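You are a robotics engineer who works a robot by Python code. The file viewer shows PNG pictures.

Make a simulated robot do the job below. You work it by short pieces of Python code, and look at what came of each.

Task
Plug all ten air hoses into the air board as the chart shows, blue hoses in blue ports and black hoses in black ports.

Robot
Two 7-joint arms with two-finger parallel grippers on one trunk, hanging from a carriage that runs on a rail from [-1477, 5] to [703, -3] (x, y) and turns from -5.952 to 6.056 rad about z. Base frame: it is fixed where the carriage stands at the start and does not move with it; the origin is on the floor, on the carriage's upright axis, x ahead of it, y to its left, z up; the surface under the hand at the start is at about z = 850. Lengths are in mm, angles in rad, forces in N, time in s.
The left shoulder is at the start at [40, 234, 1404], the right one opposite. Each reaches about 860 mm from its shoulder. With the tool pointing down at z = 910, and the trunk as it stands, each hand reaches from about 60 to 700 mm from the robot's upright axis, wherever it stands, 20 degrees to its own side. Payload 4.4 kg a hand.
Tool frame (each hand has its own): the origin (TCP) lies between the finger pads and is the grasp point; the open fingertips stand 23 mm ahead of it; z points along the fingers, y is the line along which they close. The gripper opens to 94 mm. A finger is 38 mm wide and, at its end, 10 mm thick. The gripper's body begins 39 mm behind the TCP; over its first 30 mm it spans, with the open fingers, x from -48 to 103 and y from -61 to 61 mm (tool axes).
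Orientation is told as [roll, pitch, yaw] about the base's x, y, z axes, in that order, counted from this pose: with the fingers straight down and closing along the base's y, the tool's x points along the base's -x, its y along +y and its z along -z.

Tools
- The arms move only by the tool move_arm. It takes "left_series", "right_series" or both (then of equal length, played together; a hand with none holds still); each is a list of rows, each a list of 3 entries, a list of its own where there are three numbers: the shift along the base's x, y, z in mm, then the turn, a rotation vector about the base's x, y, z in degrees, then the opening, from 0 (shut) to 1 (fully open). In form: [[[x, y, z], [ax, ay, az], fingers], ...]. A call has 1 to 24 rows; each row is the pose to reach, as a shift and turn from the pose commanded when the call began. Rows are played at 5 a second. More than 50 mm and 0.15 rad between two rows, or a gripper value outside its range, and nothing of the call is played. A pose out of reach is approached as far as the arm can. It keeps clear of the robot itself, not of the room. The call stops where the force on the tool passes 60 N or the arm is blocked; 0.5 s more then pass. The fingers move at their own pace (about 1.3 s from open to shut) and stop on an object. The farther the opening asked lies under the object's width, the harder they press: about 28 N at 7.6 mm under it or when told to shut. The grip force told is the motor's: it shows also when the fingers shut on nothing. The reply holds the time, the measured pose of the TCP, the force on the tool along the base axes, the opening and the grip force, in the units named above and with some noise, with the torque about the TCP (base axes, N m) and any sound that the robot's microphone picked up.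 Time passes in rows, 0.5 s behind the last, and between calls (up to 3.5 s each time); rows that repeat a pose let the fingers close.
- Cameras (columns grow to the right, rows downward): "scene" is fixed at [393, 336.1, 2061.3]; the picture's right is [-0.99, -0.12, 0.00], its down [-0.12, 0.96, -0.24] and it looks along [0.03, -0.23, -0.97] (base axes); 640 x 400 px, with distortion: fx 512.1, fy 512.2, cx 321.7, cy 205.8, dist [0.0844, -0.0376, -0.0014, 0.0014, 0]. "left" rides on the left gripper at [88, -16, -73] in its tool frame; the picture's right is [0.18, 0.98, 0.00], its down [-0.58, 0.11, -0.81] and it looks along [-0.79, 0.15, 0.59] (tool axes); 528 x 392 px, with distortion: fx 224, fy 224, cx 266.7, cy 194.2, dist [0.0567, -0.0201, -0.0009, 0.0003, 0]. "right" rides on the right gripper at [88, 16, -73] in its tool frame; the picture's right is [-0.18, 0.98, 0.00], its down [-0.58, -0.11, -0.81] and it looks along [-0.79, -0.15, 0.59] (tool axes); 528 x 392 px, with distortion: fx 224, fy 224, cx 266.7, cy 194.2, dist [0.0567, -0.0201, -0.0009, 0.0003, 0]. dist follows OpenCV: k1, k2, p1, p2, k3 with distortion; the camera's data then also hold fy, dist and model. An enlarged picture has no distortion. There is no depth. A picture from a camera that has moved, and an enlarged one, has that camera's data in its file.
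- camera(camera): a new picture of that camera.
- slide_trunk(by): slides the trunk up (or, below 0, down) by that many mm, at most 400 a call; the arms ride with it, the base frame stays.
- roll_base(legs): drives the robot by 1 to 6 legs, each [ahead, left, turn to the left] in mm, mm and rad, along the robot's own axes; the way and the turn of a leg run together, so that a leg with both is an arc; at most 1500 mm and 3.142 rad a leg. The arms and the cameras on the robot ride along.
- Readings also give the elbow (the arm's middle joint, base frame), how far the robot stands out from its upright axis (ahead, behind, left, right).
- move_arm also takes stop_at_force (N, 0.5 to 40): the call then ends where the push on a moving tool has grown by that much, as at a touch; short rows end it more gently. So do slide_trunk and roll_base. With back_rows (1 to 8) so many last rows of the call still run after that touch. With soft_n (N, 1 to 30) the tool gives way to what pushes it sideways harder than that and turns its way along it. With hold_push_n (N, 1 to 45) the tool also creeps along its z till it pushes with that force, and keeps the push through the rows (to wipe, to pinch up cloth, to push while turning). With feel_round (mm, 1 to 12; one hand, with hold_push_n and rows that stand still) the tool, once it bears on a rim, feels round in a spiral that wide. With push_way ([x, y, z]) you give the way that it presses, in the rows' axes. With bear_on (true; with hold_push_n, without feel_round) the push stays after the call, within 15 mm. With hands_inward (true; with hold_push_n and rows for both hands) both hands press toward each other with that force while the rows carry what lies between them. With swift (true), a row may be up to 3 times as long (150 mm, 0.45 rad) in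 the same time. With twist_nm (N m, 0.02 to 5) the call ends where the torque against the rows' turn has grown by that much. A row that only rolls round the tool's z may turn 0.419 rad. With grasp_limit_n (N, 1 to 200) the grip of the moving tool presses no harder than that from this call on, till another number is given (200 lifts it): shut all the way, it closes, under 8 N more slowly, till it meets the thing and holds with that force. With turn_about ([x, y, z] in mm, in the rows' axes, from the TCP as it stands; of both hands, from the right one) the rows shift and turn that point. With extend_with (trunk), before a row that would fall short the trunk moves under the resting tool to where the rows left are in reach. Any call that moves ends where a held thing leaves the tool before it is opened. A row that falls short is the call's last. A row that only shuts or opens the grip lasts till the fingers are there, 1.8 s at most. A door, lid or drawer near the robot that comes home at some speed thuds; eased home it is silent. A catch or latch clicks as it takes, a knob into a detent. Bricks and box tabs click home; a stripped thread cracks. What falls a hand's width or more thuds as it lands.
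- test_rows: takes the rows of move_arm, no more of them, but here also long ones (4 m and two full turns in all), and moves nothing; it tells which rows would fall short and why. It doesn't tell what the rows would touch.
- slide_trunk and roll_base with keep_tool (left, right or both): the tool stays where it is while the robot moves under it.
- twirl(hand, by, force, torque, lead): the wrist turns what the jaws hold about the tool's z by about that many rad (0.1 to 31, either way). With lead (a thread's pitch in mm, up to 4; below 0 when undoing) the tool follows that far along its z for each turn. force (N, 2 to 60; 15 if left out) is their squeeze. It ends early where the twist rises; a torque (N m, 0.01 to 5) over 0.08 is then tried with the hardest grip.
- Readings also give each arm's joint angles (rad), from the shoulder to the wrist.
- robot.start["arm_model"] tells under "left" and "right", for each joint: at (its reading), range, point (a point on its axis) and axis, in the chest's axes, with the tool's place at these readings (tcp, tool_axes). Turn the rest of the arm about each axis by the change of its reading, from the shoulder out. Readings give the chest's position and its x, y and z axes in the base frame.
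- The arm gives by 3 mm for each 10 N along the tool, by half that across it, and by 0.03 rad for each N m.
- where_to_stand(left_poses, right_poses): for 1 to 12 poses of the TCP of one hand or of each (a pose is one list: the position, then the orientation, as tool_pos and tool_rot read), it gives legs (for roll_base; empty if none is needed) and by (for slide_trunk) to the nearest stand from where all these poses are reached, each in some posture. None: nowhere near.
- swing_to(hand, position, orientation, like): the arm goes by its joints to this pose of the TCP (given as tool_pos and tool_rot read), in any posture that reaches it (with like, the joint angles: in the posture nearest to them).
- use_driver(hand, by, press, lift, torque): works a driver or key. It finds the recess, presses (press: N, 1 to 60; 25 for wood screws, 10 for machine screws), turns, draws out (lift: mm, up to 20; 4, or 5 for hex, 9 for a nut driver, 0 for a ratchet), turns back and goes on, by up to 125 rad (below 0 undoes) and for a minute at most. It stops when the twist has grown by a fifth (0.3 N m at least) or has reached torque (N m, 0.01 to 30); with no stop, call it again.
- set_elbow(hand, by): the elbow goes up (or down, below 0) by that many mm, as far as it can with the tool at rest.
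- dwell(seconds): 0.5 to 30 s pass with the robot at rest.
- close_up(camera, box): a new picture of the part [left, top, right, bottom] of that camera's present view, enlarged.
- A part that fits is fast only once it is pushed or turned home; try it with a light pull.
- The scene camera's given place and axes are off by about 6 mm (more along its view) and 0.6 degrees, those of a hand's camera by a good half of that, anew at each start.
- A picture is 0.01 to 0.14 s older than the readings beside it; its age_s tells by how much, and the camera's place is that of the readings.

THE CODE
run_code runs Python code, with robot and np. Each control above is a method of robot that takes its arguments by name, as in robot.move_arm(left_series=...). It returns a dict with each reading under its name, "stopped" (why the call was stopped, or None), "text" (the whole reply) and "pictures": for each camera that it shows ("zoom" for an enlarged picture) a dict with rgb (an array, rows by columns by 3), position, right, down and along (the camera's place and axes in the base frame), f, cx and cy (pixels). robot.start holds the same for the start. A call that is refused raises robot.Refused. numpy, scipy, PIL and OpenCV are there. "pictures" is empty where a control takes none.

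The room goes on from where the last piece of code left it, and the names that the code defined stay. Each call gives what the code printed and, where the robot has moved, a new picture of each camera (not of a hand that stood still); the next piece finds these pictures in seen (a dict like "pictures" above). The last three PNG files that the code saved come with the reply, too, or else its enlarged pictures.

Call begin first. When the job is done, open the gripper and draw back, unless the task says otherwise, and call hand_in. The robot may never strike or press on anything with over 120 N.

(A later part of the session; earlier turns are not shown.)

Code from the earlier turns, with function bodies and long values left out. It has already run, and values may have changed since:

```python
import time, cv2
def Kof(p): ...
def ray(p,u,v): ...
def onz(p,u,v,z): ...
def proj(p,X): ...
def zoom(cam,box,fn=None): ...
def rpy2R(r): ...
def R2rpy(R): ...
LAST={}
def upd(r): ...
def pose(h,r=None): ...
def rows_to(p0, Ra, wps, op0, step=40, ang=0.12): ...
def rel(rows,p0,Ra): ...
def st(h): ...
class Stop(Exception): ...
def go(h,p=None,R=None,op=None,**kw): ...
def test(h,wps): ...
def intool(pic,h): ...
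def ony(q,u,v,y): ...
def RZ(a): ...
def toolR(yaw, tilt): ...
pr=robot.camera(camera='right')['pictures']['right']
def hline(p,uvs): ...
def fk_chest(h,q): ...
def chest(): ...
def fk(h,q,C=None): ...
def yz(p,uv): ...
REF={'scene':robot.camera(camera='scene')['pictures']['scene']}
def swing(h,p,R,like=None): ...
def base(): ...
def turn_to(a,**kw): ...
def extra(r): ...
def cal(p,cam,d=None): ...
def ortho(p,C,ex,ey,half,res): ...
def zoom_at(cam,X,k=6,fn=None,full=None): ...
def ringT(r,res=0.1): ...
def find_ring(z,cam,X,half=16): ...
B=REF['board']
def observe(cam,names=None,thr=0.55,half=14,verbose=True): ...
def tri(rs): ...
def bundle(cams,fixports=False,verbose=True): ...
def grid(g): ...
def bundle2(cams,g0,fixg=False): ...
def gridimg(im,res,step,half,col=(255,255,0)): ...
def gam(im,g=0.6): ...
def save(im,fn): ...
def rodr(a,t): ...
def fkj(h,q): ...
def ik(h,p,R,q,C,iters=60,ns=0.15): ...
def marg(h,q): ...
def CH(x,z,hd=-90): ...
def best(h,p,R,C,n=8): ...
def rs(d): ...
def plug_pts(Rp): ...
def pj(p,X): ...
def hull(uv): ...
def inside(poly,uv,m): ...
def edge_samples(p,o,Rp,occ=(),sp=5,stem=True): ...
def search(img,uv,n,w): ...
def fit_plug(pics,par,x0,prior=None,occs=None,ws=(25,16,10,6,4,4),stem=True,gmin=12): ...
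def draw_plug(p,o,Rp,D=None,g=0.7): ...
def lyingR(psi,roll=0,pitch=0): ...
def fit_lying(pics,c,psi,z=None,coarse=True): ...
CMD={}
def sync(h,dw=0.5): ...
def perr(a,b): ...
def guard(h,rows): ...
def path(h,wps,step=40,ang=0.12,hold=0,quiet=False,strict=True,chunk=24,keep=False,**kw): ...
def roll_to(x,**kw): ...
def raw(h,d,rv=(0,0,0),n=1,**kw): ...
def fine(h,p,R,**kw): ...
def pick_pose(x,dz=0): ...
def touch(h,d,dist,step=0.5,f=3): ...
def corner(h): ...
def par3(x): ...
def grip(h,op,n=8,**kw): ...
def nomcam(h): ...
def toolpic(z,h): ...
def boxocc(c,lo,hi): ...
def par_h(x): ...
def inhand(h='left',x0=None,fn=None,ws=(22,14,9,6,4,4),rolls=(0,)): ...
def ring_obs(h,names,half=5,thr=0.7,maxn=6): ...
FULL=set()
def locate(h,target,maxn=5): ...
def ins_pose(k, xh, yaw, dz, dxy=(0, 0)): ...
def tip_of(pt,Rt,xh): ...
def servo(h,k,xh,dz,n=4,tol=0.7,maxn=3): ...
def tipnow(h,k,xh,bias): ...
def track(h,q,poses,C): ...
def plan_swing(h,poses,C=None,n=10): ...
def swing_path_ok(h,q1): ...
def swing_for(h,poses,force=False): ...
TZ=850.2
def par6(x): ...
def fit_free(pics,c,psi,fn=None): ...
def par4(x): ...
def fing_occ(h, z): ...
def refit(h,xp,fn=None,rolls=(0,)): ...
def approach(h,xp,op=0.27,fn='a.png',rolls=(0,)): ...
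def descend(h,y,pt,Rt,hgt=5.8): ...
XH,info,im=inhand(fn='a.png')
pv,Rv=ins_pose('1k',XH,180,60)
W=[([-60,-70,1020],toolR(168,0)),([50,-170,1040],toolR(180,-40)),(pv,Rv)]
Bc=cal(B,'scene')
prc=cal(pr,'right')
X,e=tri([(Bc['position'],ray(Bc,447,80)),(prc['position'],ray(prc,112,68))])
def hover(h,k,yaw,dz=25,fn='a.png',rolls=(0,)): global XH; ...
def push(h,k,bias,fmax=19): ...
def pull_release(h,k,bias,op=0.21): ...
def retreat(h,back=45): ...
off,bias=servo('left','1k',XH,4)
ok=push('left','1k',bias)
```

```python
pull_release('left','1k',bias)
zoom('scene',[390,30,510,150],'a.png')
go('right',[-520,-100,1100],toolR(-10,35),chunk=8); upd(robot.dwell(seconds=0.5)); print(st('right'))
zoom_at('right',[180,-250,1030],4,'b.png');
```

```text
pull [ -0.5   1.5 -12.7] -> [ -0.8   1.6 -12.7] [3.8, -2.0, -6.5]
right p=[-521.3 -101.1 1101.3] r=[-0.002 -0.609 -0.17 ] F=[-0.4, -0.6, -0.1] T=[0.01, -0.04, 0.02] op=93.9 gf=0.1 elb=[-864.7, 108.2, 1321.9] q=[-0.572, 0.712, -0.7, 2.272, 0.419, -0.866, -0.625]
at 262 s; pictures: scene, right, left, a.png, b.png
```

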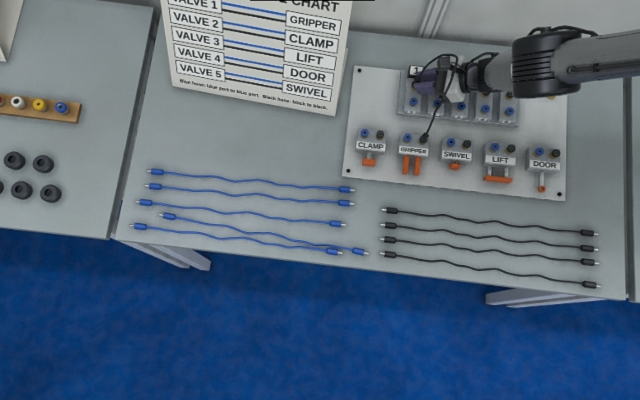

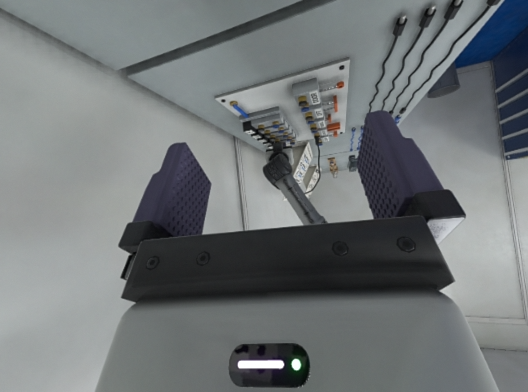

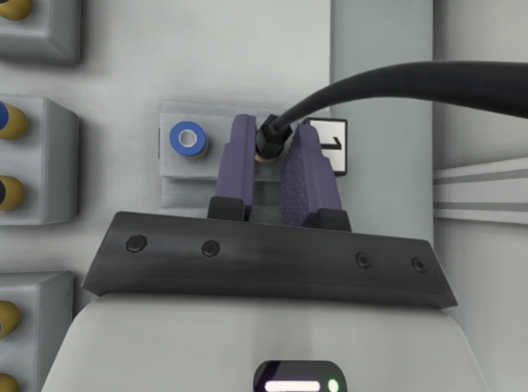

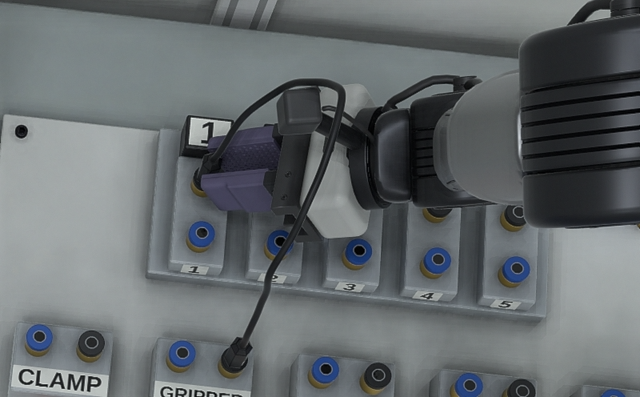

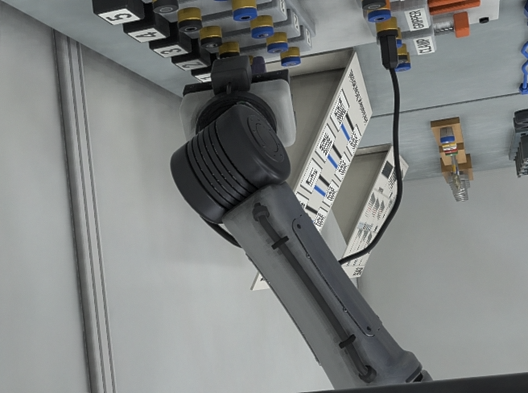

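```python
sa=cal(zoom('scene',[390,30,510,150]),'scene'); rb=cal(zoom_at('right',[180,-250,1030],4),'right')
def curve3d(pa,ca,pb,cb):
    cb=np.array(cb,float); t=np.linspace(0,len(cb)-1,200); cbd=np.c_[np.interp(t,range(len(cb)),cb[:,0]),np.interp(t,range(len(cb)),cb[:,1])]
    for uv in ca:
        res=[tri([(pa['position'],ray(pa,*uv)),(pb['position'],ray(pb,*w))]) for w in cbd]; X,e=min(res,key=lambda r:r[1][0]); print(uv,X.round(),round(e[0],1))
curve3d(sa,[(262,300),(275,262),(300,222),(320,165),(338,120),(340,95),(315,80),(285,84)],rb,[(392,70),(396,120),(401,180),(390,220),(372,248),(340,262),(300,266),(265,258),(238,244),(210,220)])
p,R=pose('left'); print([ (p+R@np.array(v)).round() for v in([97,-17,-68],[113,-17,-80],[97,-17,-103],[82,-17,-92],[36,-10,-100],[0,0,-162])])
```

```text
(262, 300) [ 191. -130. 1010.] 0.2
(275, 262) [ 193. -139. 1052.] 0.0
(300, 222) [ 184. -155. 1079.] 0.0
(320, 165) [ 178. -186. 1096.] 0.0
(338, 120) [ 168. -218. 1097.] 0.3
(340, 95) [ 167. -237. 1093.] 0.1
(315, 80) [ 183. -248. 1090.] 0.2
(285, 84) [ 202. -240. 1094.] 0.0
[array([ 194., -252., 1039.]), array([ 193., -252., 1059.]), array([ 165., -249., 1059.]), array([ 166., -249., 1041.]), array([ 133., -252., 1007.]), array([  61., -255., 1012.])]
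at 262 s; pictures: 596_zoom.png, 598_zoom.png
```

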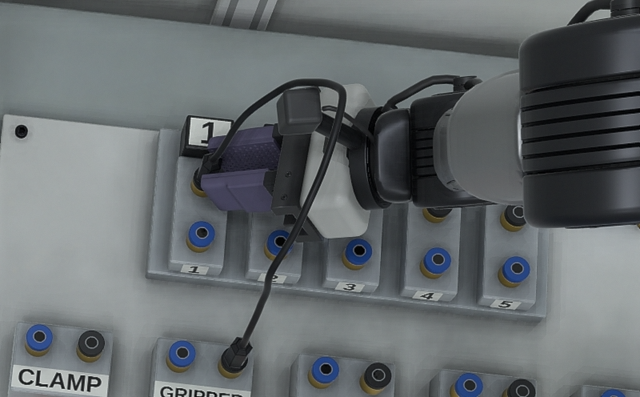

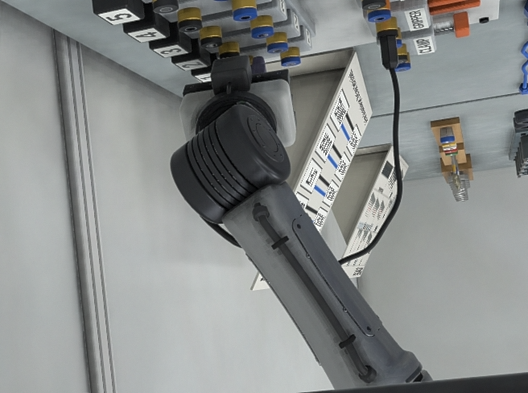

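```python
def retreat(h,back=100,up=16):
    p,R=CMD[h]; b=-R[:,2]*[1,1,0]; b/=np.linalg.norm(b)
    go(h,p+b*6+[0,0,up],R,step=4,stop_at_force=8); go(h,p+b*back+[0,0,up],R,step=10,hold=1,stop_at_force=5)
retreat('left',120); print(st('left'))
p,R=CMD['left']; go('left',p+[-60,30,100],R,step=20,chunk=6,hold=2); print(st('left'))
zoom('scene',[340,30,580,180],'a.png');
```

```text
left p=[  74.6 -254.7  937.4] r=[-0.002  0.975  3.035] F=[1.1, 0.6, 0.6] T=[0.0, -0.01, 0.0] op=19.7 gf=0.2 elb=[67.3, -105.3, 1296.6] q=[0.19, 0.754, -1.293, 1.267, -0.03, -1.484, -0.48]
left p=[  17.2 -228.7 1036.1] r=[-0.001  0.973  3.037] F=[0.3, -0.3, -0.1] T=[0.0, -0.02, 0.0] op=19.7 gf=0.0 elb=[106.4, -94.0, 1333.4] q=[0.162, 0.899, -1.299, 1.777, -0.007, -1.847, -0.463]
at 271 s; pictures: scene, left, a.png
```

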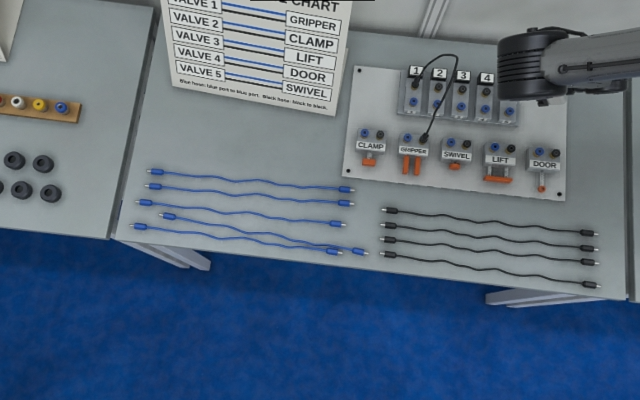

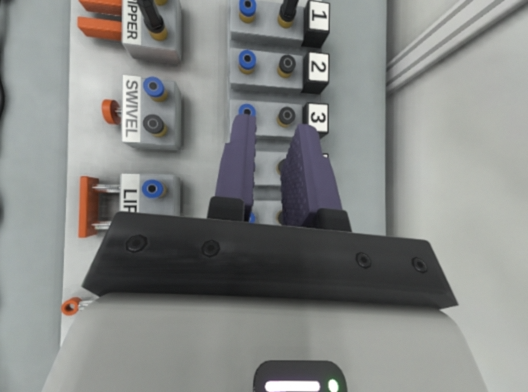

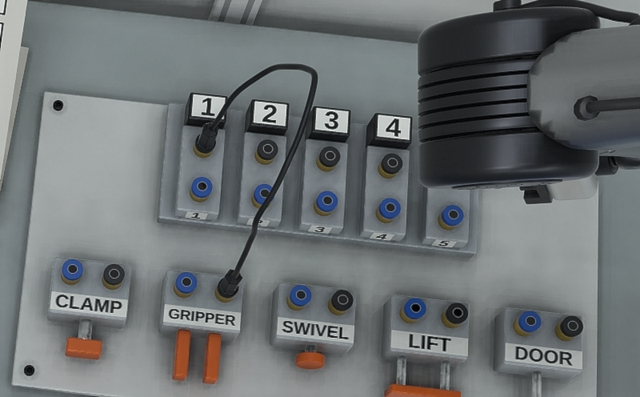

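```python
xc=base()[0]
go('right',[xc-300,-80,1180],toolR(-10,25),chunk=4,step=25); go('right',[xc-400,-90,1240],toolR(-10,15),chunk=4,step=25); print(st('right'))
path('left',[([20,-100,1100],toolR(180,-20),0.5),([40,60,1120],toolR(180,0),0.5)],step=25,chunk=6); print(st('left'))
roll_to(-100); print(st('left'))
for xcc in(-50,50,150):
    W=[([372,10,940],toolR(180,0)),([368,4,880],toolR(180,35)),([330,20,1000],toolR(160,10)),([250,-40,1000],toolR(80,-55)),([228,-108,925],toolR(80,-55))]
    out=plan_swing('left',W,CH(xcc,1584),n=5); print(xcc,[(round(o[0],2),o[1].round(1),o[2].round(1)) for o in out[:1]])
    W=[([580,-10,940],toolR(10,0)),([590,-10,880],toolR(10,35)),([480,-30,1020],toolR(10,10)),([330,-130,1060],toolR(20,-55)),([240,-217,925],toolR(20,-55))]
    out=plan_swing('left',W,CH(xcc,1584),n=5); print(xcc,[(round(o[0],2),o[1].round(1),o[2].round(1)) for o in out[:1]])
```

```text
right p=[-802.5  -88.3 1241. ] r=[-0.003 -0.266 -0.177] F=[0.2, 0.5, -0.5] T=[0.01, 0.0, 0.02] op=93.9 gf=0.0 elb=[-984.6, -124.7, 1687.9] q=[-0.592, 2.012, -0.963, 2.498, -0.407, -0.347, 0.778]
left p=[  39.2   57.9 1121.4] r=[0.004 0.001 3.139] F=[0.7, -0.1, -0.4] T=[-0.02, 0.03, 0.03] op=46.4 gf=0.1 elb=[206.2, -29.4, 1546.4] q=[-0.445, 1.552, -1.447, 2.19, -0.513, -0.705, 0.412]
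  roll [-97.2    -1.1    -1.579] 
left p=[ 346.3   57.5 1121.4] r=[0.004 0.001 3.139] F=[-0.7, 0.1, -0.2] T=[0.03, -0.03, 0.03] op=46.4 gf=0.1 elb=[515.5, -30.7, 1547.8] q=[-0.445, 1.553, -1.447, 2.19, -0.511, -0.707, 0.408]
-50 [(np.float64(0.58), array([-0.4,  1.1, -1.1,  1.7, -0.1, -0.5, -0.1]), array([-0.2,  0.8, -1.4,  1.4, -1.4, -1. , -0.8]))]
-50 [(np.float64(0.46), array([-0.6,  0.4,  0.7,  1.1,  0.8, -1. ,  0.8]), array([-0.4,  0.2,  0.2,  1.2,  1.4, -1.2,  1. ]))]
50 [(np.float64(0.5), array([-0.5,  0.9, -1.1,  1.8, -0.1, -0.8, -0.2]), array([-0.2,  0.6, -1.4,  1.4, -1.4, -1. , -1. ]))]
50 [(np.float64(0.32), array([-0.7,  0.2,  0.6,  1.5,  0.6, -1.1,  1. ]), array([-0.4,  0.2,  0. ,  1.3,  1.3, -1. ,  1.2]))]
150 [(np.float64(0.5), array([-0.4,  0.8, -1.2,  1.8, -0.1, -1. , -0.2]), array([-0.2,  0.4, -1.5,  1.4, -1.3, -1.1, -1.1]))]
150 [(np.float64(0.24), array([ 0.2,  1.1, -2. ,  1.7, -0.3, -0.5, -2.6]), array([-0.1,  0.5, -1. ,  1.4, -1.2,  0.3, -1.9]))]
at 282 s; pictures: scene, right, left
```

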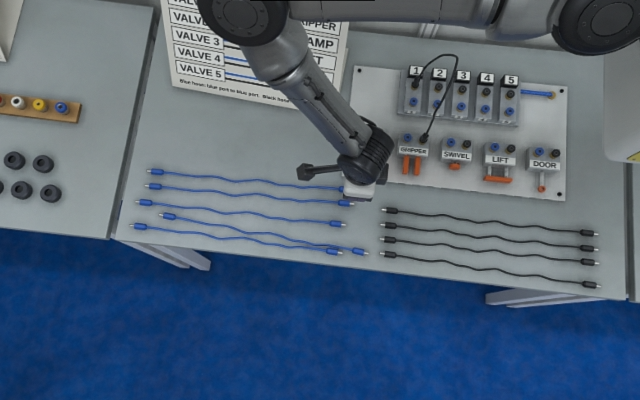

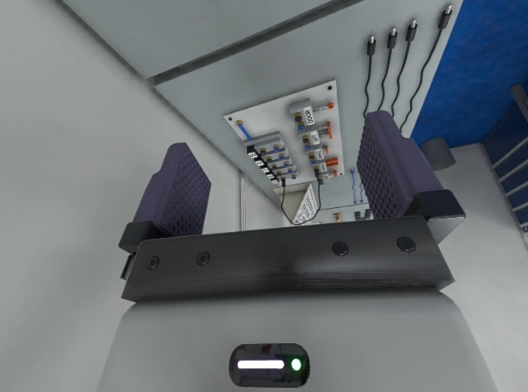

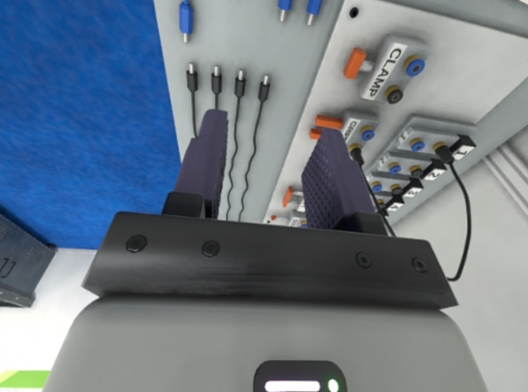

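```python
def look(h,c,psi,z=935,op=0.75):
    R=toolR(psi,0); p=np.array([c[0],c[1],z])+R@[12,10,0]; go(h,p,R,op=op,step=30,ang=0.1,hold=3,chunk=10)
    v=cal(zoom_at(h,[c[0],c[1],TZ+7],4),h); xp,info,im=fit_lying([v],c,psi); print('  look',xp.round(1),info); return xp,info,im
def grasp(h,y,pt,Rt,lift=(0,0,60)):
    global XH
    descend(h,y,pt,Rt); grip(h,0,n=6); print('  grip',LAST[h+'_opening'],LAST[h+'_finger_force'])
    if not 11<LAST[h+'_opening']<16.5: raise Stop('bad grip')
    p,R=CMD[h]; a=-R[:,0]*[1,1,0]; a/=np.linalg.norm(a)
    go(h,p-a*2+[0,0,20],R,step=6); go(h,p-a*12+lift,R,step=15,hold=2)
    XH,info,im=inhand(h,rolls=(0,) if LAST[h+'_opening']>13.7 else (30,)); return im
roll_to(-50)
xp,info,im0=look('left',[361,4.4],181)
assert info['inl']>0.55
y,info,pt,Rt,im1=approach('left',xp,fn=None); assert info['inl']>0.6
im2=grasp('left',y,pt,Rt); save(np.hstack([im0,im1,im2]),'a.png'); print(st('left'))
```

```text
roll [-47.2    -1.1    -1.579] 
  look [361.8   2.8 181.2] {'n': 85, 'tot': 92, 'inl': 0.7608695652173914}
  refit [360.1   2.9 855.1 180.8  -1. ] {'n': 73, 'tot': 73, 'inl': 0.8767123287671232}
  shift [ -1.6  -1.1 -18.1] [ 0.1  0.3 -0.4]
   [370.7   3.4 850.2] [0.1, 0.5, 1.4]
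  grip 14.7 28.4
  inhand [0.24 6.83 4.49 0.94 0.92 0.35] {'n': 43, 'tot': 43, 'inl': 1.0}
left p=[379.    1.2 939.2] r=[-0.007 -0.617 -3.124] F=[0.5, 0.1, -0.4] T=[-0.01, 0.01, 0.01] op=14.7 gf=27.8 elb=[509.6, 8.0, 1396.3] q=[-0.309, 1.103, -1.234, 1.333, -0.182, 0.41, 0.063]
at 297 s; pictures: scene, right, left, a.png
```

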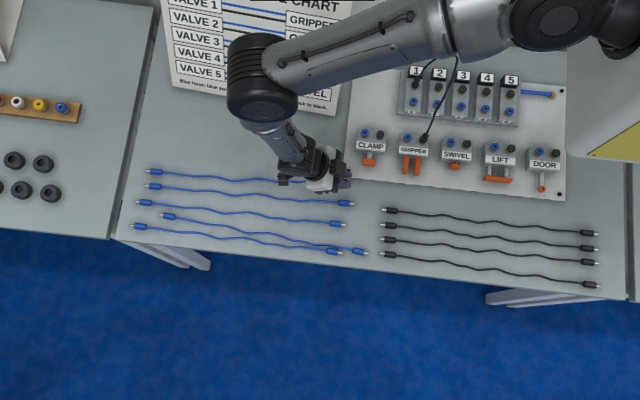

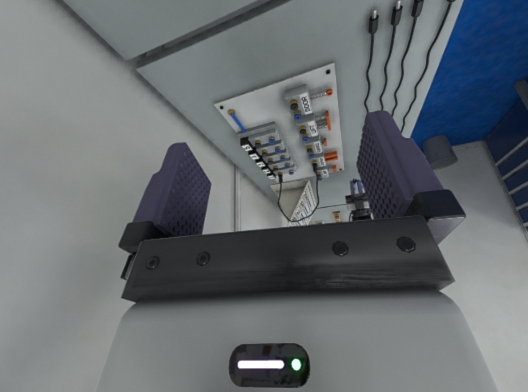

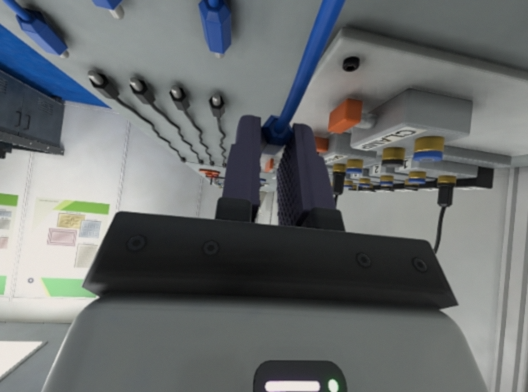

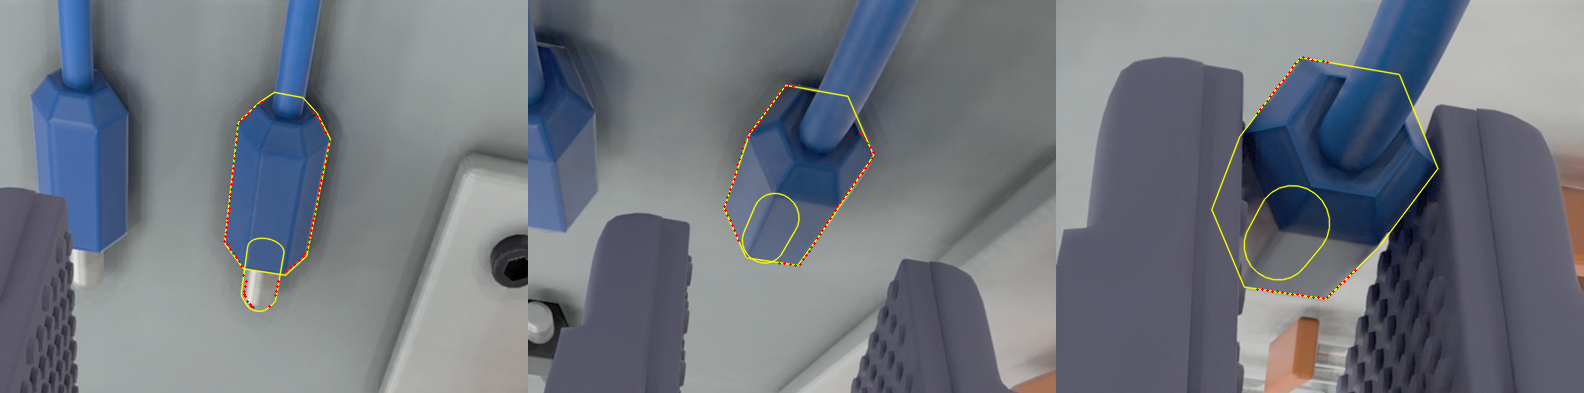

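```python
path('left',[([370,20,1000],toolR(160,10),None),([300,0,1010],toolR(110,-35),None),(ins_pose('Gb',XH,80,60)[0]+[10,30,0],toolR(80,-55),None)],step=20,ang=0.08,chunk=8,hold=1); print(st('left'))
hover('left','Gb',80)
off,bias=servo('left','Gb',XH,4)
ok=push('left','Gb',bias); print(ok,st('left'))
zoom_at('right',[220,-150,1000],5,'b.png');
```

```text
left p=[238.3 -78.3 992.3] r=[0.002 0.962 1.398] F=[0.2, 0.6, 0.1] T=[0.01, 0.01, 0.01] op=14.7 gf=28.2 elb=[459.3, -38.0, 1324.5] q=[0.016, 0.895, -1.861, 1.679, -1.265, -1.309, -0.836]
  inhand [ 0.33  6.59  4.52 -0.99  0.1   0.3 ] {'n': 31, 'tot': 45, 'inl': 0.6888888888888889}
  locate ['Ck', '1b', 'Sb'] d [ 1.  -0.2  0.4] [-0.07 -0.05  0.01] res 0.01
  tip off [ 0.43  0.58 23.07] lean [-0.1 -0.2]
  locate ['Ck', 'Sb', 'Cb'] d [-0.7 -0.3 -0. ] [-0.01 -0.07  0.07] res 0.04
  tip off [-0.75 -1.84  5.24] lean [-0.1 -0.2]
  locate ['Ck', 'Sb', 'Cb'] d [-0.5 -0.4 -0.1] [-0.01 -0.02  0.07] res 0.03
  tip off [-0.97  0.09  4.23] lean [-0.  -0.1]
  locate ['Ck', 'Sb', 'Cb'] d [-1.1 -1.7  0.6] [-0.03 -0.   -0.1 ] res 0.02
  tip off [-0.15  0.3   4.15] lean [-0.  -0.2]
  push -1.9:2 -3.6:3 -3.8:2 -4.4:2 -6.2:8 -6.3:10 -7.9:13 <heard: snap> -10.3:10 -11.8:11 -11.8:15 -11.8:19 | end [  0.1   0.1 -11.8] [-0.2  0.5 19.3]
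True left p=[ 230.4 -107.7  919.8] r=[-0.002  0.997  1.394] F=[-0.2, 0.5, 19.3] T=[-0.36, 0.08, -0.02] op=14.7 gf=28.1 elb=[413.7, -39.9, 1283.8] q=[0.024, 0.724, -1.815, 1.356, -1.286, -1.234, -0.684]
at 320 s; pictures: scene, left, a.png, b.png
```

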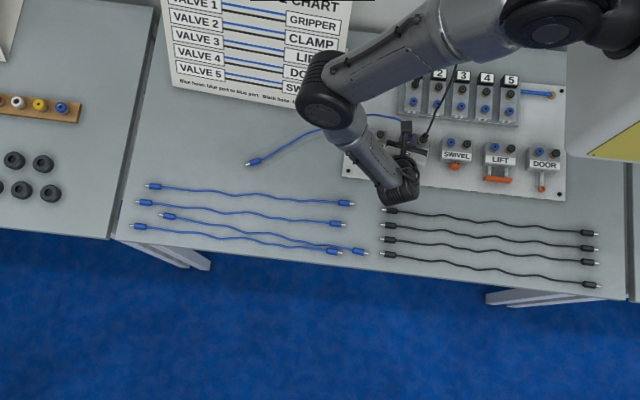

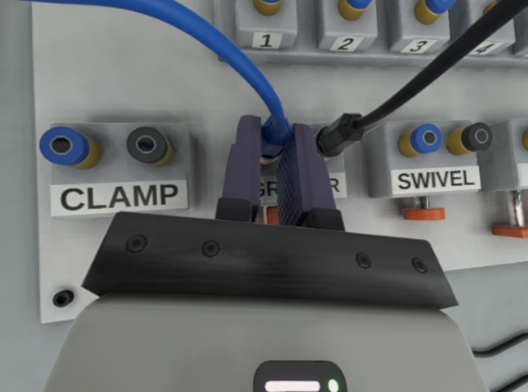

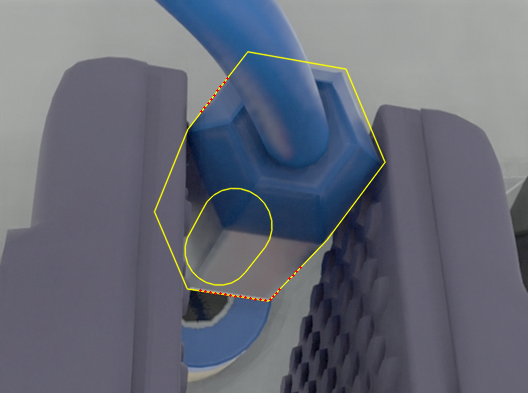

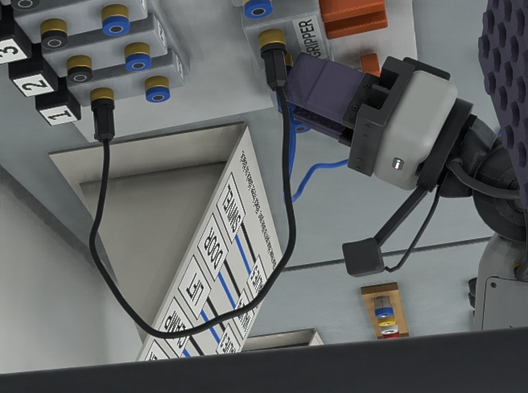

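```python
pull_release('left','Gb',bias); retreat('left',90)
p,R=CMD['left']; go('left',p+[40,60,140],toolR(80,-35),op=0.75,step=25,chunk=6,hold=2); print(st('left'))
def scene_plug(uv_body,uv_tip,pic=None):
    s=cal(pic or robot.camera(camera='scene')['pictures']['scene'],'scene'); a=onz(s,*uv_body,TZ+7); b=onz(s,*uv_tip,TZ+7); return a[:2],np.degrees(np.arctan2(*(b-a)[1::-1]))
c,psi=scene_plug((254,162),(245,165)); print(c,psi)
W=[([420,60,1080],toolR(psi,0)),([c[0]-12,c[1],935],toolR(psi,0)),([c[0]-5,c[1],880],toolR(psi,35)),([480,-30,1020],toolR(psi,10)),([330,-130,1060],toolR(20,-55)),([240,-217,925],toolR(20,-55))]
swing_for('left',W)
xp,info,im0=look('left',c,psi); save(im0,'a.png'); print(st('left'))
```

```text
pull [  0.1   0.1 -11.8] -> [  0.1   0.2 -11.8] [0.7, -0.7, -10.3]
left p=[ 285.4   40.6 1076.7] r=[0.003 0.611 1.404] F=[-0.4, 0.4, 0.2] T=[0.03, 0.0, 0.0] op=70.1 gf=0.0 elb=[513.6, -10.2, 1407.3] q=[-0.134, 1.15, -1.946, 2.011, -1.173, -1.283, -0.963]
[591.138 -40.301] 26.242832326566415
  swing margin 0.26 [-0.89 -0.14  0.93  2.02  0.63 -1.36  1.12] -> [-0.37  0.22  0.21  1.24  1.42 -1.21  1.05] min y [-191. -105.  -10. -167.] min z 1020.0 x 189.0 420.0
   left p=[ 419.4   61.2 1079.3] r=[ 0.003 -0.002  0.46 ] F=[-0.3, 0.4, 0.5] T=[0.0, 0.0, 0.01] op=70.1 gf=0.0 elb=[162.8, 238.6, 1335.9] q=[-0.894, -0.138, 0.929, 2.021, 0.623, -1.358, 1.126]
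  look [590.2 -39.9  26. ] {'n': 87, 'tot': 93, 'inl': 0.8172043010752689}
left p=[576.4 -34.4 932.8] r=[-0.005  0.004  0.456] F=[0.1, -0.4, -0.4] T=[0.0, 0.01, 0.01] op=70.1 gf=0.1 elb=[320.9, 93.1, 1261.2] q=[-0.449, 0.305, 0.866, 1.124, 0.604, -1.115, 0.974]
at 342 s; pictures: scene, left, a.png
```

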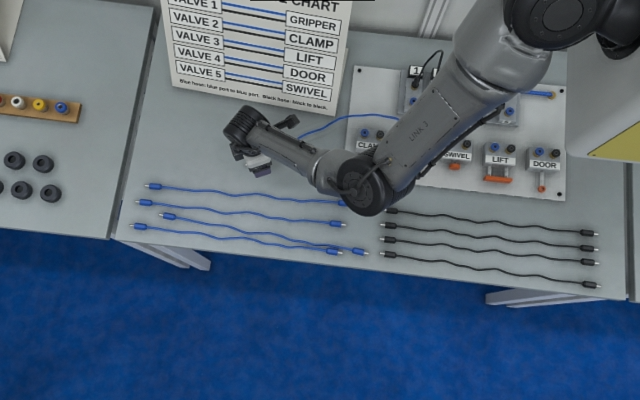

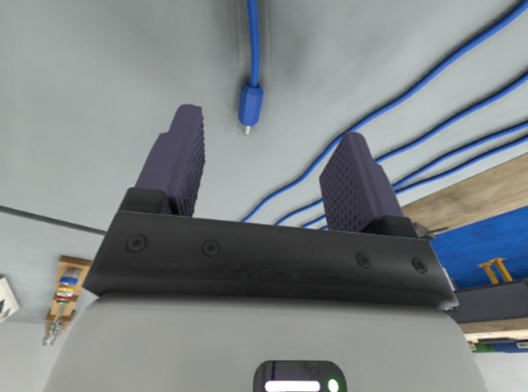

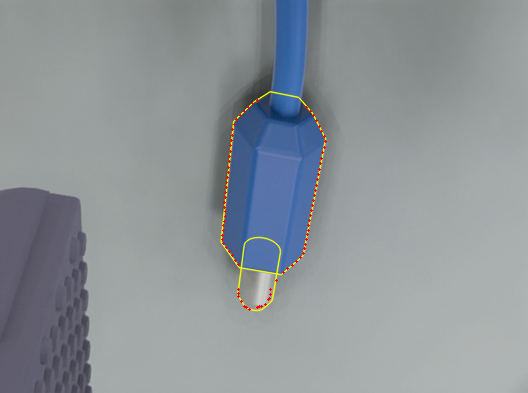

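```python
def swing_for(h,poses,force=False):
    out=plan_swing(h,poses)
    for m,q,q2,ey in out[:4]:
        P=swing_path_ok(h,q); T=P[:,[0,1,3]].reshape(-1,3)
        bad=((T[:,1]<-50)&(T[:,2]<1190)).any() or P[:,:,1].min()<-300 or T[:,2].min()<980
        print('  swing margin',round(m,2),q.round(2),'->',q2.round(2),'min y',P[:,:,1].min(0).round(),'min z',P[:,:2,2].min().round(),'x',P[:,:2,0].min().round(),P[:,:2,0].max().round(),'BAD' if bad else '')
        if m>0.1 and not bad:
            swing(h,*poses[0],q); CMD.clear(); print('  ',st(h)); return
    raise Stop('swing unsafe')
SC=-23.5
def refit(h,xp,fn=None,rolls=(0,)):
    z=cal(zoom_at(h,[xp[0],xp[1],TZ+7],4),h); occ,pt,Rt=fing_occ(h,z); out=[]
    R=toolR(xp[2],0)
    for ro in rolls:
      for dy,dz in((0,0),(2,0),(-2,0),(0,2),(0,-2)):
        x0=np.r_[np.array([xp[0],xp[1],TZ+6.85+dz])+R[:,1]*dy,xp[2],ro]
        pr=lambda y:np.r_[(y[:2]-xp[:2])@R[:2,0]/0.15,(y[:2]-xp[:2])@R[:2,1]/3,(y[2]-TZ-6.85)/1.5,(y[3]-xp[2])/4,(y[4]-ro)/20]
        y,info,D=fit_plug([z],par4,x0,prior=pr,occs=[occ],ws=(16,10,6,4),stem=False,gmin=8); out.append((info['inl'],y,info,D))
        if info['inl']>0.85: break
    _,y,info,D=max(out,key=lambda o:o[0]); im=draw_plug(z,*par4(y),D[0],0.6)
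    if fn: save(im,fn)
    print('  refit',y.round(1),info); return y,info,pt,Rt,im
y,info,pt,Rt,im1=approach('left',xp,fn='a.png'); assert info['inl']>0.6
im2=grasp('left',y,pt,Rt); save(np.hstack([im1,im2]),'a.png'); print(st('left'))
```

```text
refit [591.5 -39.5 856.   25.6  -1.6] {'n': 73, 'tot': 73, 'inl': 0.8493150684931506}
  shift [  1.7   0.3 -16.8] [ 0.5  0.1 -0.2]
   [580.8 -45.5 851.1] [0.1, -0.2, 0.4]
  grip 14.6 27.7
  inhand [-0.07  7.09  6.05 -2.04 -0.77  0.02] {'n': 42, 'tot': 43, 'inl': 0.8837209302325582}
left p=[574.  -49.5 938.4] r=[ 0.001 -0.611  0.448] F=[0.8, -1.0, 0.2] T=[0.0, -0.01, 0.01] op=14.6 gf=28.2 elb=[262.9, 75.5, 1238.0] q=[-0.391, 0.141, 0.784, 1.29, -0.272, -0.963, 1.478]
at 353 s; pictures: scene, left, a.png
```

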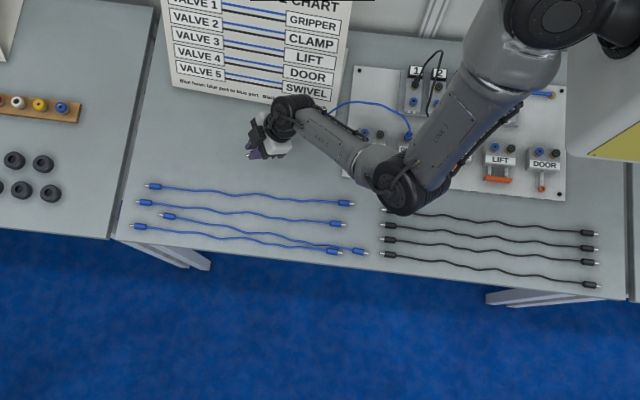

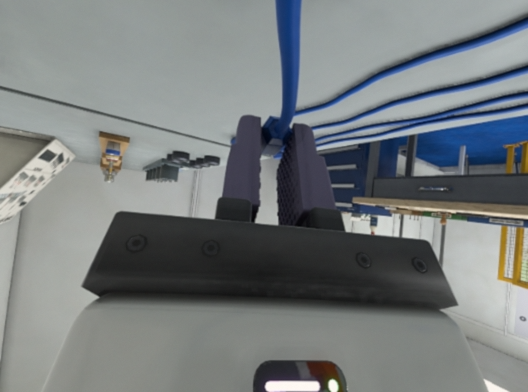

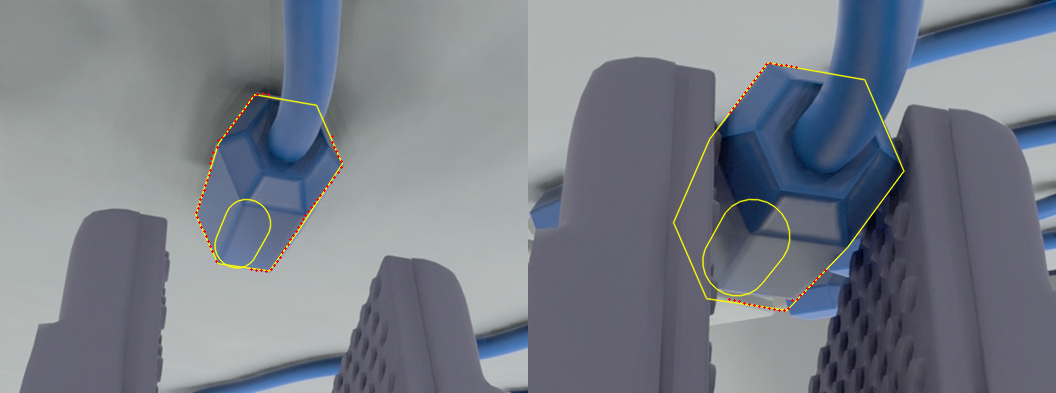

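```python
rb=cal(zoom_at('right',[400,-280,1000],3,'a.png'),'right'); Sr=cal(REF['scene'],'scene')
for uv in[(335,114),(343,60),(352,0)]:
    d=ray(Sr,*uv); X=Sr['position']+d*(406-Sr['position'][0])/d[0]
    for zz in(850,950,1050,1150): Y=onz(Sr,*uv,zz); print(uv,Y.round(),proj(rb,Y).round())
```

```text
(335, 114) [ 406. -193.  850.] [315.  98.]
(335, 114) [ 405. -150.  950.] [352. 153.]
(335, 114) [ 404. -106. 1050.] [393. 215.]
(335, 114) [ 403.  -63. 1150.] [438. 283.]
(343, 60) [ 402. -344.  850.] [222. 115.]
(343, 60) [ 401. -288.  950.] [261. 168.]
(343, 60) [ 400. -232. 1050.] [304. 226.]
(343, 60) [ 400. -176. 1150.] [351. 292.]
(352, 0) [ 396. -518.  850.] [123. 133.]
(352, 0) [ 396. -448.  950.] [163. 183.]
(352, 0) [ 396. -378. 1050.] [208. 239.]
(352, 0) [ 395. -308. 1150.] [258. 301.]
at 353 s; pictures: a.png
```

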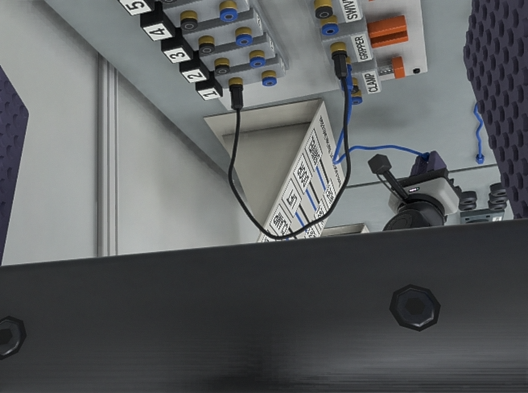

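```python
def guard(h,rows):
    for p,R,o in rows:
        w=p-162*R[:,2]; c=p+R@[100,0,-80]; b=p-60*R[:,2]
        if w[1]<-380 or c[1]<-425 or p[1]<-380 or b[1]<-380: raise Stop(f'guard wall {p} {w} {c}')
        for X,m in((w,65),(c,25),(b,70),(p,40)):
            if X[0]>398-m and X[2]<1200+m and (X[1]+188+0.55*(X[2]-850))/1.14<m: raise Stop(f'guard chart {p} {X}')
W=[([500,-50,1010],toolR(24,10),None),([400,-90,1030],toolR(22,-30),None),(ins_pose('1b',XH,20,60)[0]+[45,20,10],toolR(20,-55),None)]
for w in W: path('left',[w],step=20,ang=0.08,chunk=6,hold=1); print(st('left'))
hover('left','1b',20,dz=28)
zoom_at('right',[220,-180,1000],5,'b.png'); zoom('scene',[330,30,490,170],'c.png');
```

```text
left p=[ 501.1  -49.2 1009.4] r=[-0.006 -0.175  0.415] F=[0.2, 0.3, 0.1] T=[0.03, 0.0, -0.01] op=14.6 gf=28.3 elb=[235.4, 142.6, 1261.5] q=[-0.572, 0.061, 0.84, 1.716, 0.297, -1.3, 1.199]
left p=[ 399.3  -90.1 1028.1] r=[0.001 0.527 0.386] F=[0.3, 0.5, -0.2] T=[0.01, 0.0, -0.03] op=14.6 gf=27.8 elb=[228.5, 135.7, 1253.4] q=[-0.553, 0.042, 0.867, 1.717, 0.911, -1.635, 1.073]
left p=[ 283.4 -200.9 1000.7] r=[0.001 0.961 0.348] F=[-1.5, 0.2, 0.4] T=[0.01, -0.02, 0.01] op=14.6 gf=27.9 elb=[195.6, 57.5, 1222.5] q=[-0.332, -0.031, 0.726, 1.522, 1.065, -1.705, 1.077]
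  inhand [-0.06  6.89  5.47  0.34 -0.43 -1.02] {'n': 44, 'tot': 44, 'inl': 0.9090909090909091}
at 365 s; pictures: scene, left, a.png, b.png, c.png
```

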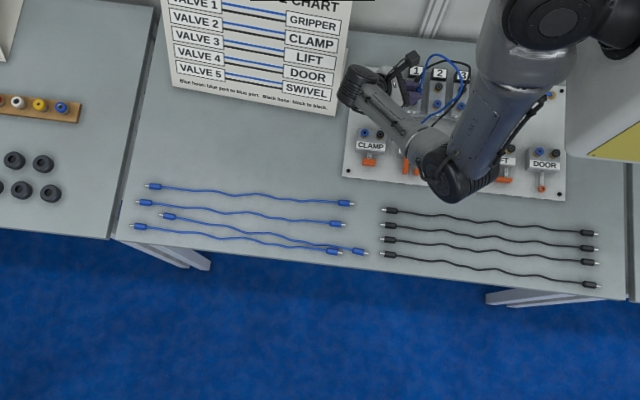

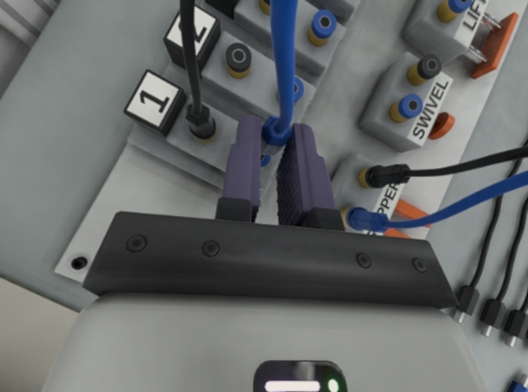

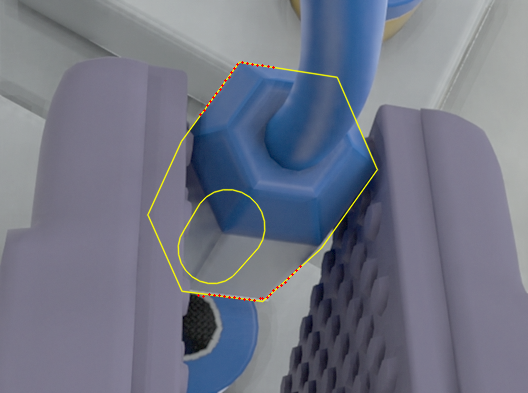

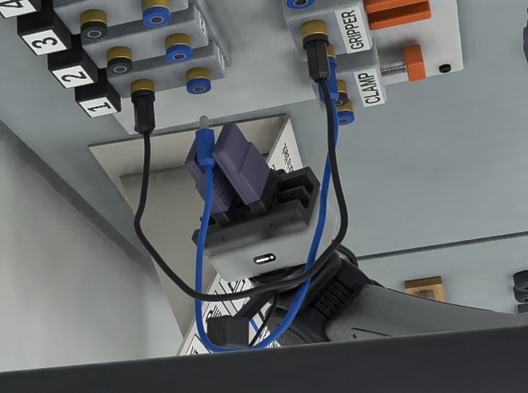

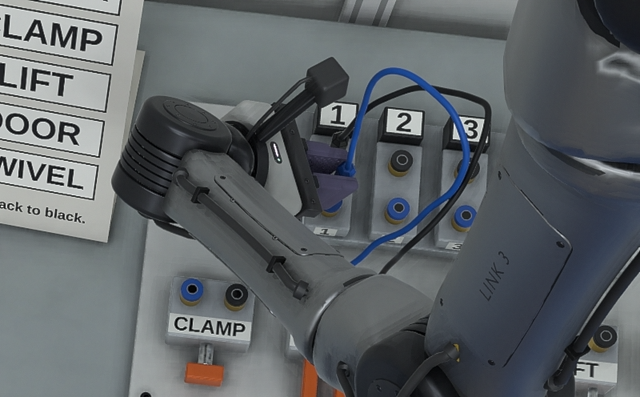

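```python
off,bias=servo('left','1b',XH,4)
ok=push('left','1b',bias); print(ok,st('left'))
if ok:
    pull_release('left','1b',bias); retreat('left',60)
zoom_at('right',[220,-180,1000],5,'b.png'); zoom('scene',[330,30,490,170],'c.png');
```

```text
locate ['2k', '3b', 'Sb'] d [ 0.  -0.7 -0.2] [-0.01  0.03  0.07] res 0.02
  tip off [-0.4   0.64 26.36] lean [-0.1 -0.2]
  locate ['2b', '2k', 'Sb'] d [-0.6  0.2 -0.2] [-0.07 -0.01 -0.01] res 0.02
  tip off [-0.74  1.32  4.8 ] lean [-0.2 -0.3]
  locate ['2b', '2k', 'Sb'] d [-0.5 -0.5 -0.2] [-0.09 -0.   -0.02] res 0.02
  tip off [-0.6   0.19  4.82] lean [-0.1 -0.3]
  push -0.6:2 -3.4:3 -2.9:2 -4.4:5 -6.1:8 -7.8:10 -7.4:13 <heard: snap> -9.8:9 -11.9:11 -11.9:15 -11.9:23 | end [  0.4  -1.2 -11.9] [-1.7  1.9 22.9]
True left p=[ 240.2 -218.1  921. ] r=[0.01  0.976 0.356] F=[-1.7, 1.9, 22.9] T=[-0.2, 0.49, -0.03] op=14.6 gf=27.9 elb=[193.2, 17.6, 1212.8] q=[-0.227, -0.035, 0.663, 1.199, 1.014, -1.525, 0.909]
  pull [  0.4  -1.2 -11.9] -> [  0.6  -0.9 -11.8] [1.0, -3.9, -8.0]
Traceback (most recent call last):
  File "code48", line 4, in retreat
    go(h,p+b*6+[0,0,up],R,step=4,stop_at_force=8); go(h,p+b*back+[0,0,up],R,step=10,hold=1,stop_at_force=5)
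                                                   ~~^^^^^^^^^^^^^^^^^^^^^^^^^^^^^^^^^^^^^^^^^^^^^^^^^^^^^^
  File "code5", line 34, in go
    def go(h,p=None,R=None,op=None,**kw): return path(h,[(p,R,op)],**kw)
                                                 ~~~~^^^^^^^^^^^^^^^^^^^
  File "code27", line 18, in path
    p0,Ra=CMD[h]; rows=rows_to(p0,Ra,wps,OPEN[h],step,ang); rows+= [rows[-1]]*hold; guard(h,rows)
                                                                                    ~~~~~^^^^^^^^
  File "code55", line 7, in guard
    if X[0]>398-m and X[2]<1200+m and (X[1]+188+0.55*(X[2]-850))/1.14<m: raise Stop(f'guard chart {p} {X}')
                                                                         ^^^^^^^^^^^^^^^^^^^^^^^^^^^^^^^^^^
Stop: guard chart [ 289.256 -203.957  938.166] [ 335.338 -187.459  972.867]
at 385 s; pictures: scene, left, 735_zoom.png, 736_zoom.png, 737_zoom.png
```

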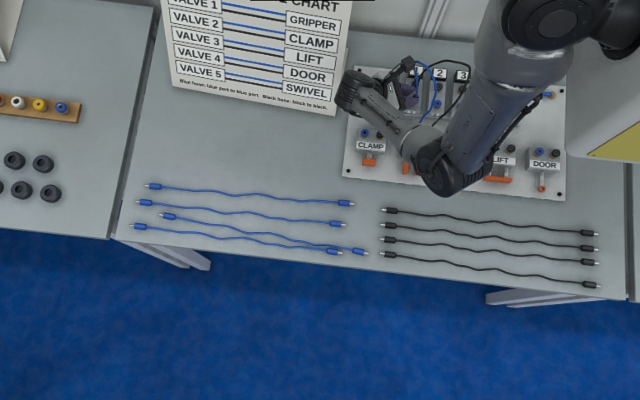

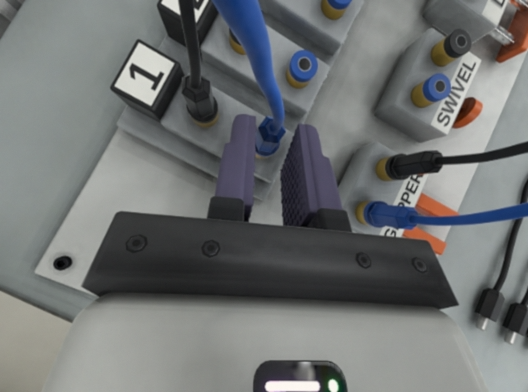

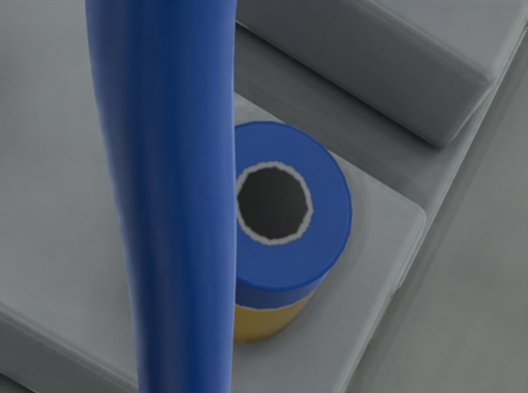

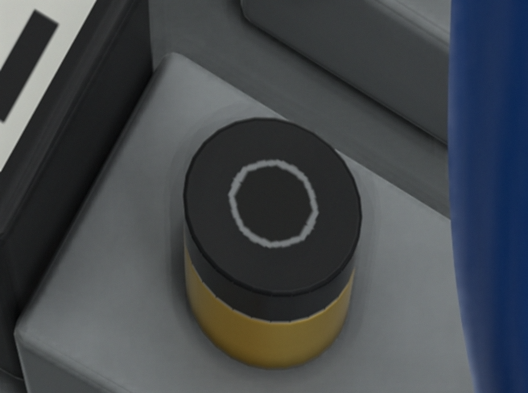

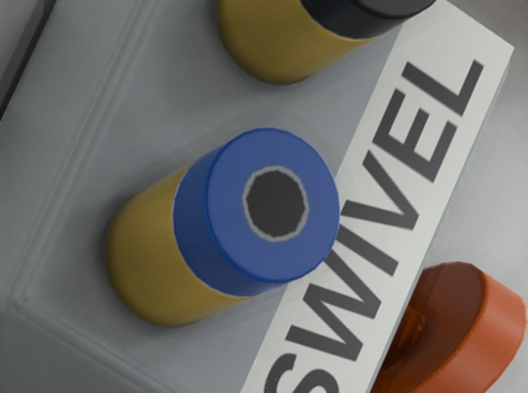

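```python
p,R=CMD['left']; go('left',p+[38,14,25],R,step=8,stop_at_force=6); go('left',p+[75,70,55],R,step=15,stop_at_force=6)
go('left',[360,-30,1060],toolR(20,-35),step=20,chunk=6); go('left',[380,70,1090],toolR(10,-10),op=0.75,step=20,chunk=6,hold=2); print(st('left'))
roll_to(-250)
zoom_at('right',[200,-180,1000],5,'b.png'); zoom('scene',[340,30,540,180],'c.png');
```

```text
left p=[ 377.3   70.9 1092.8] r=[0.003 0.179 0.176] F=[0.3, 0.1, -0.4] T=[-0.01, -0.02, -0.02] op=70.3 gf=0.0 elb=[150.4, 251.1, 1355.5] q=[-0.955, -0.171, 0.915, 2.063, 0.78, -1.452, 0.819]
  roll [-242.1      4.4     -1.585]
at 397 s; pictures: scene, right, left, b.png, c.png
```

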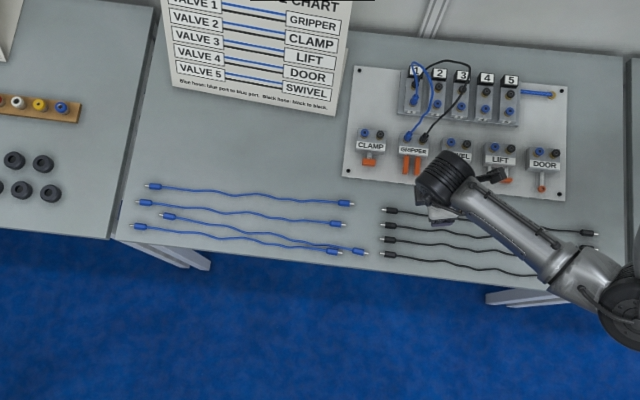

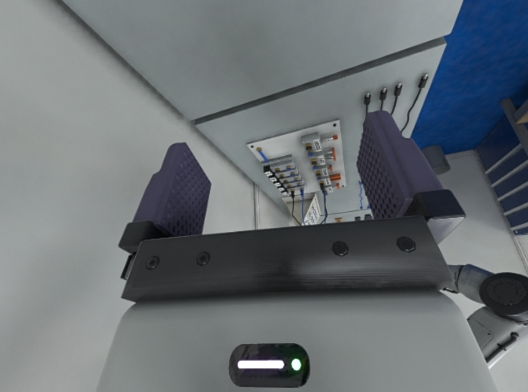

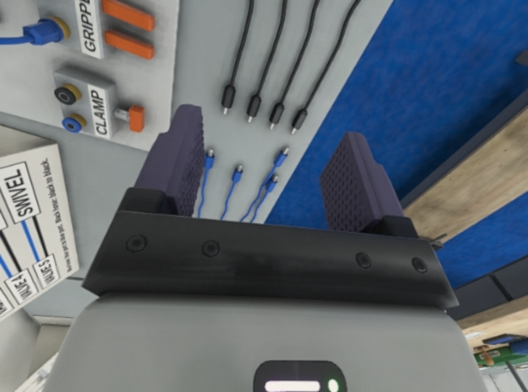

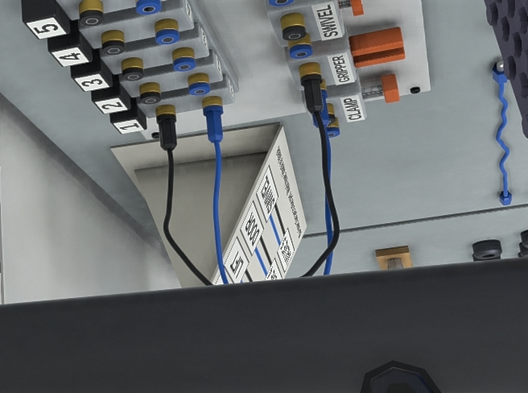

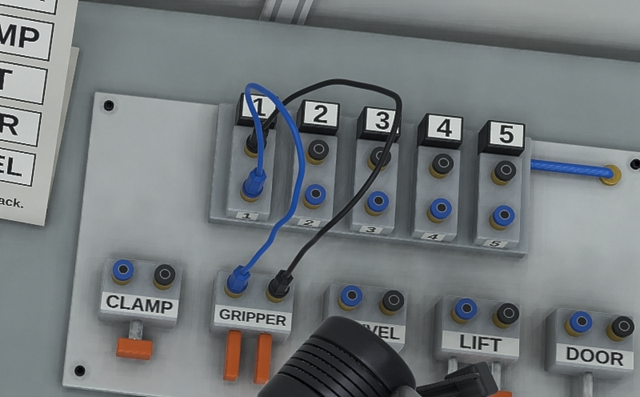

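```python
def pick(h,c,psi,op=0.27,lift=(0,0,60)):
    xp,info,im0=look(h,c,psi); save(im0,'a.png')
    if info['inl']<0.55: raise Stop('look weak')
    y,info,pt,Rt,im1=approach(h,xp,op=op,fn=None); save(np.hstack([im0,im1]),'a.png')
    if info['inl']<0.6: raise Stop('refit weak')
    im2=grasp(h,y,pt,Rt,lift); save(cv2.resize(np.hstack([im0,im1,im2]),None,fx=0.66,fy=0.66,interpolation=cv2.INTER_AREA),'a.png'); print(st(h))
roll_to(-190)
W=[([230,45,935],toolR(0,0)),([235,42,880],toolR(0,35)),([240,30,1000],toolR(30,-10)),([280,-40,1000],toolR(85,-55)),([293,-108,925],toolR(85,-55))]
print(track('left',np.array(LAST['left_joint angles']),W,chest()))
pick('left',[242,42.3],0)
```

```text
roll [-194.1     -1.4     -1.585] 
(np.float64(0.10110153788434534), array([-0.447,  0.019,  0.942,  1.116,  1.672, -0.996,  1.12 ]), np.float64(102.35375809121007))
  look [243.5  43.5   0. ] {'n': 76, 'tot': 88, 'inl': 0.6590909090909091}
  refit [243.4  43.  856.4  -0.3  -0.1] {'n': 73, 'tot': 73, 'inl': 0.8767123287671232}
  shift [  2.    2.3 -18.7] [ 0.1 -0.  -0.2]
  >> stopped in row 5 (left hand): the force on the tool changed by as much as was asked; the commanded pose now lies on the row's line, as far along as the tool got
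   [232.5  43.7 850.8] [-0.2, -0.2, -0.2]
  grip 14.5 27.9
  inhand [0.31 6.79 6.95 0.71 1.13 1.2 ] {'n': 40, 'tot': 40, 'inl': 1.0}
left p=[223.2  42.8 939.1] r=[-0.001 -0.613 -0.002] F=[-0.3, 0.2, 0.2] T=[0.02, 0.0, 0.0] op=14.5 gf=27.7 elb=[-8.0, 216.9, 1315.5] q=[-0.834, -0.18, 0.456, 1.634, -0.592, -0.637, 1.621]
at 413 s; pictures: scene, right, left, a.png
```

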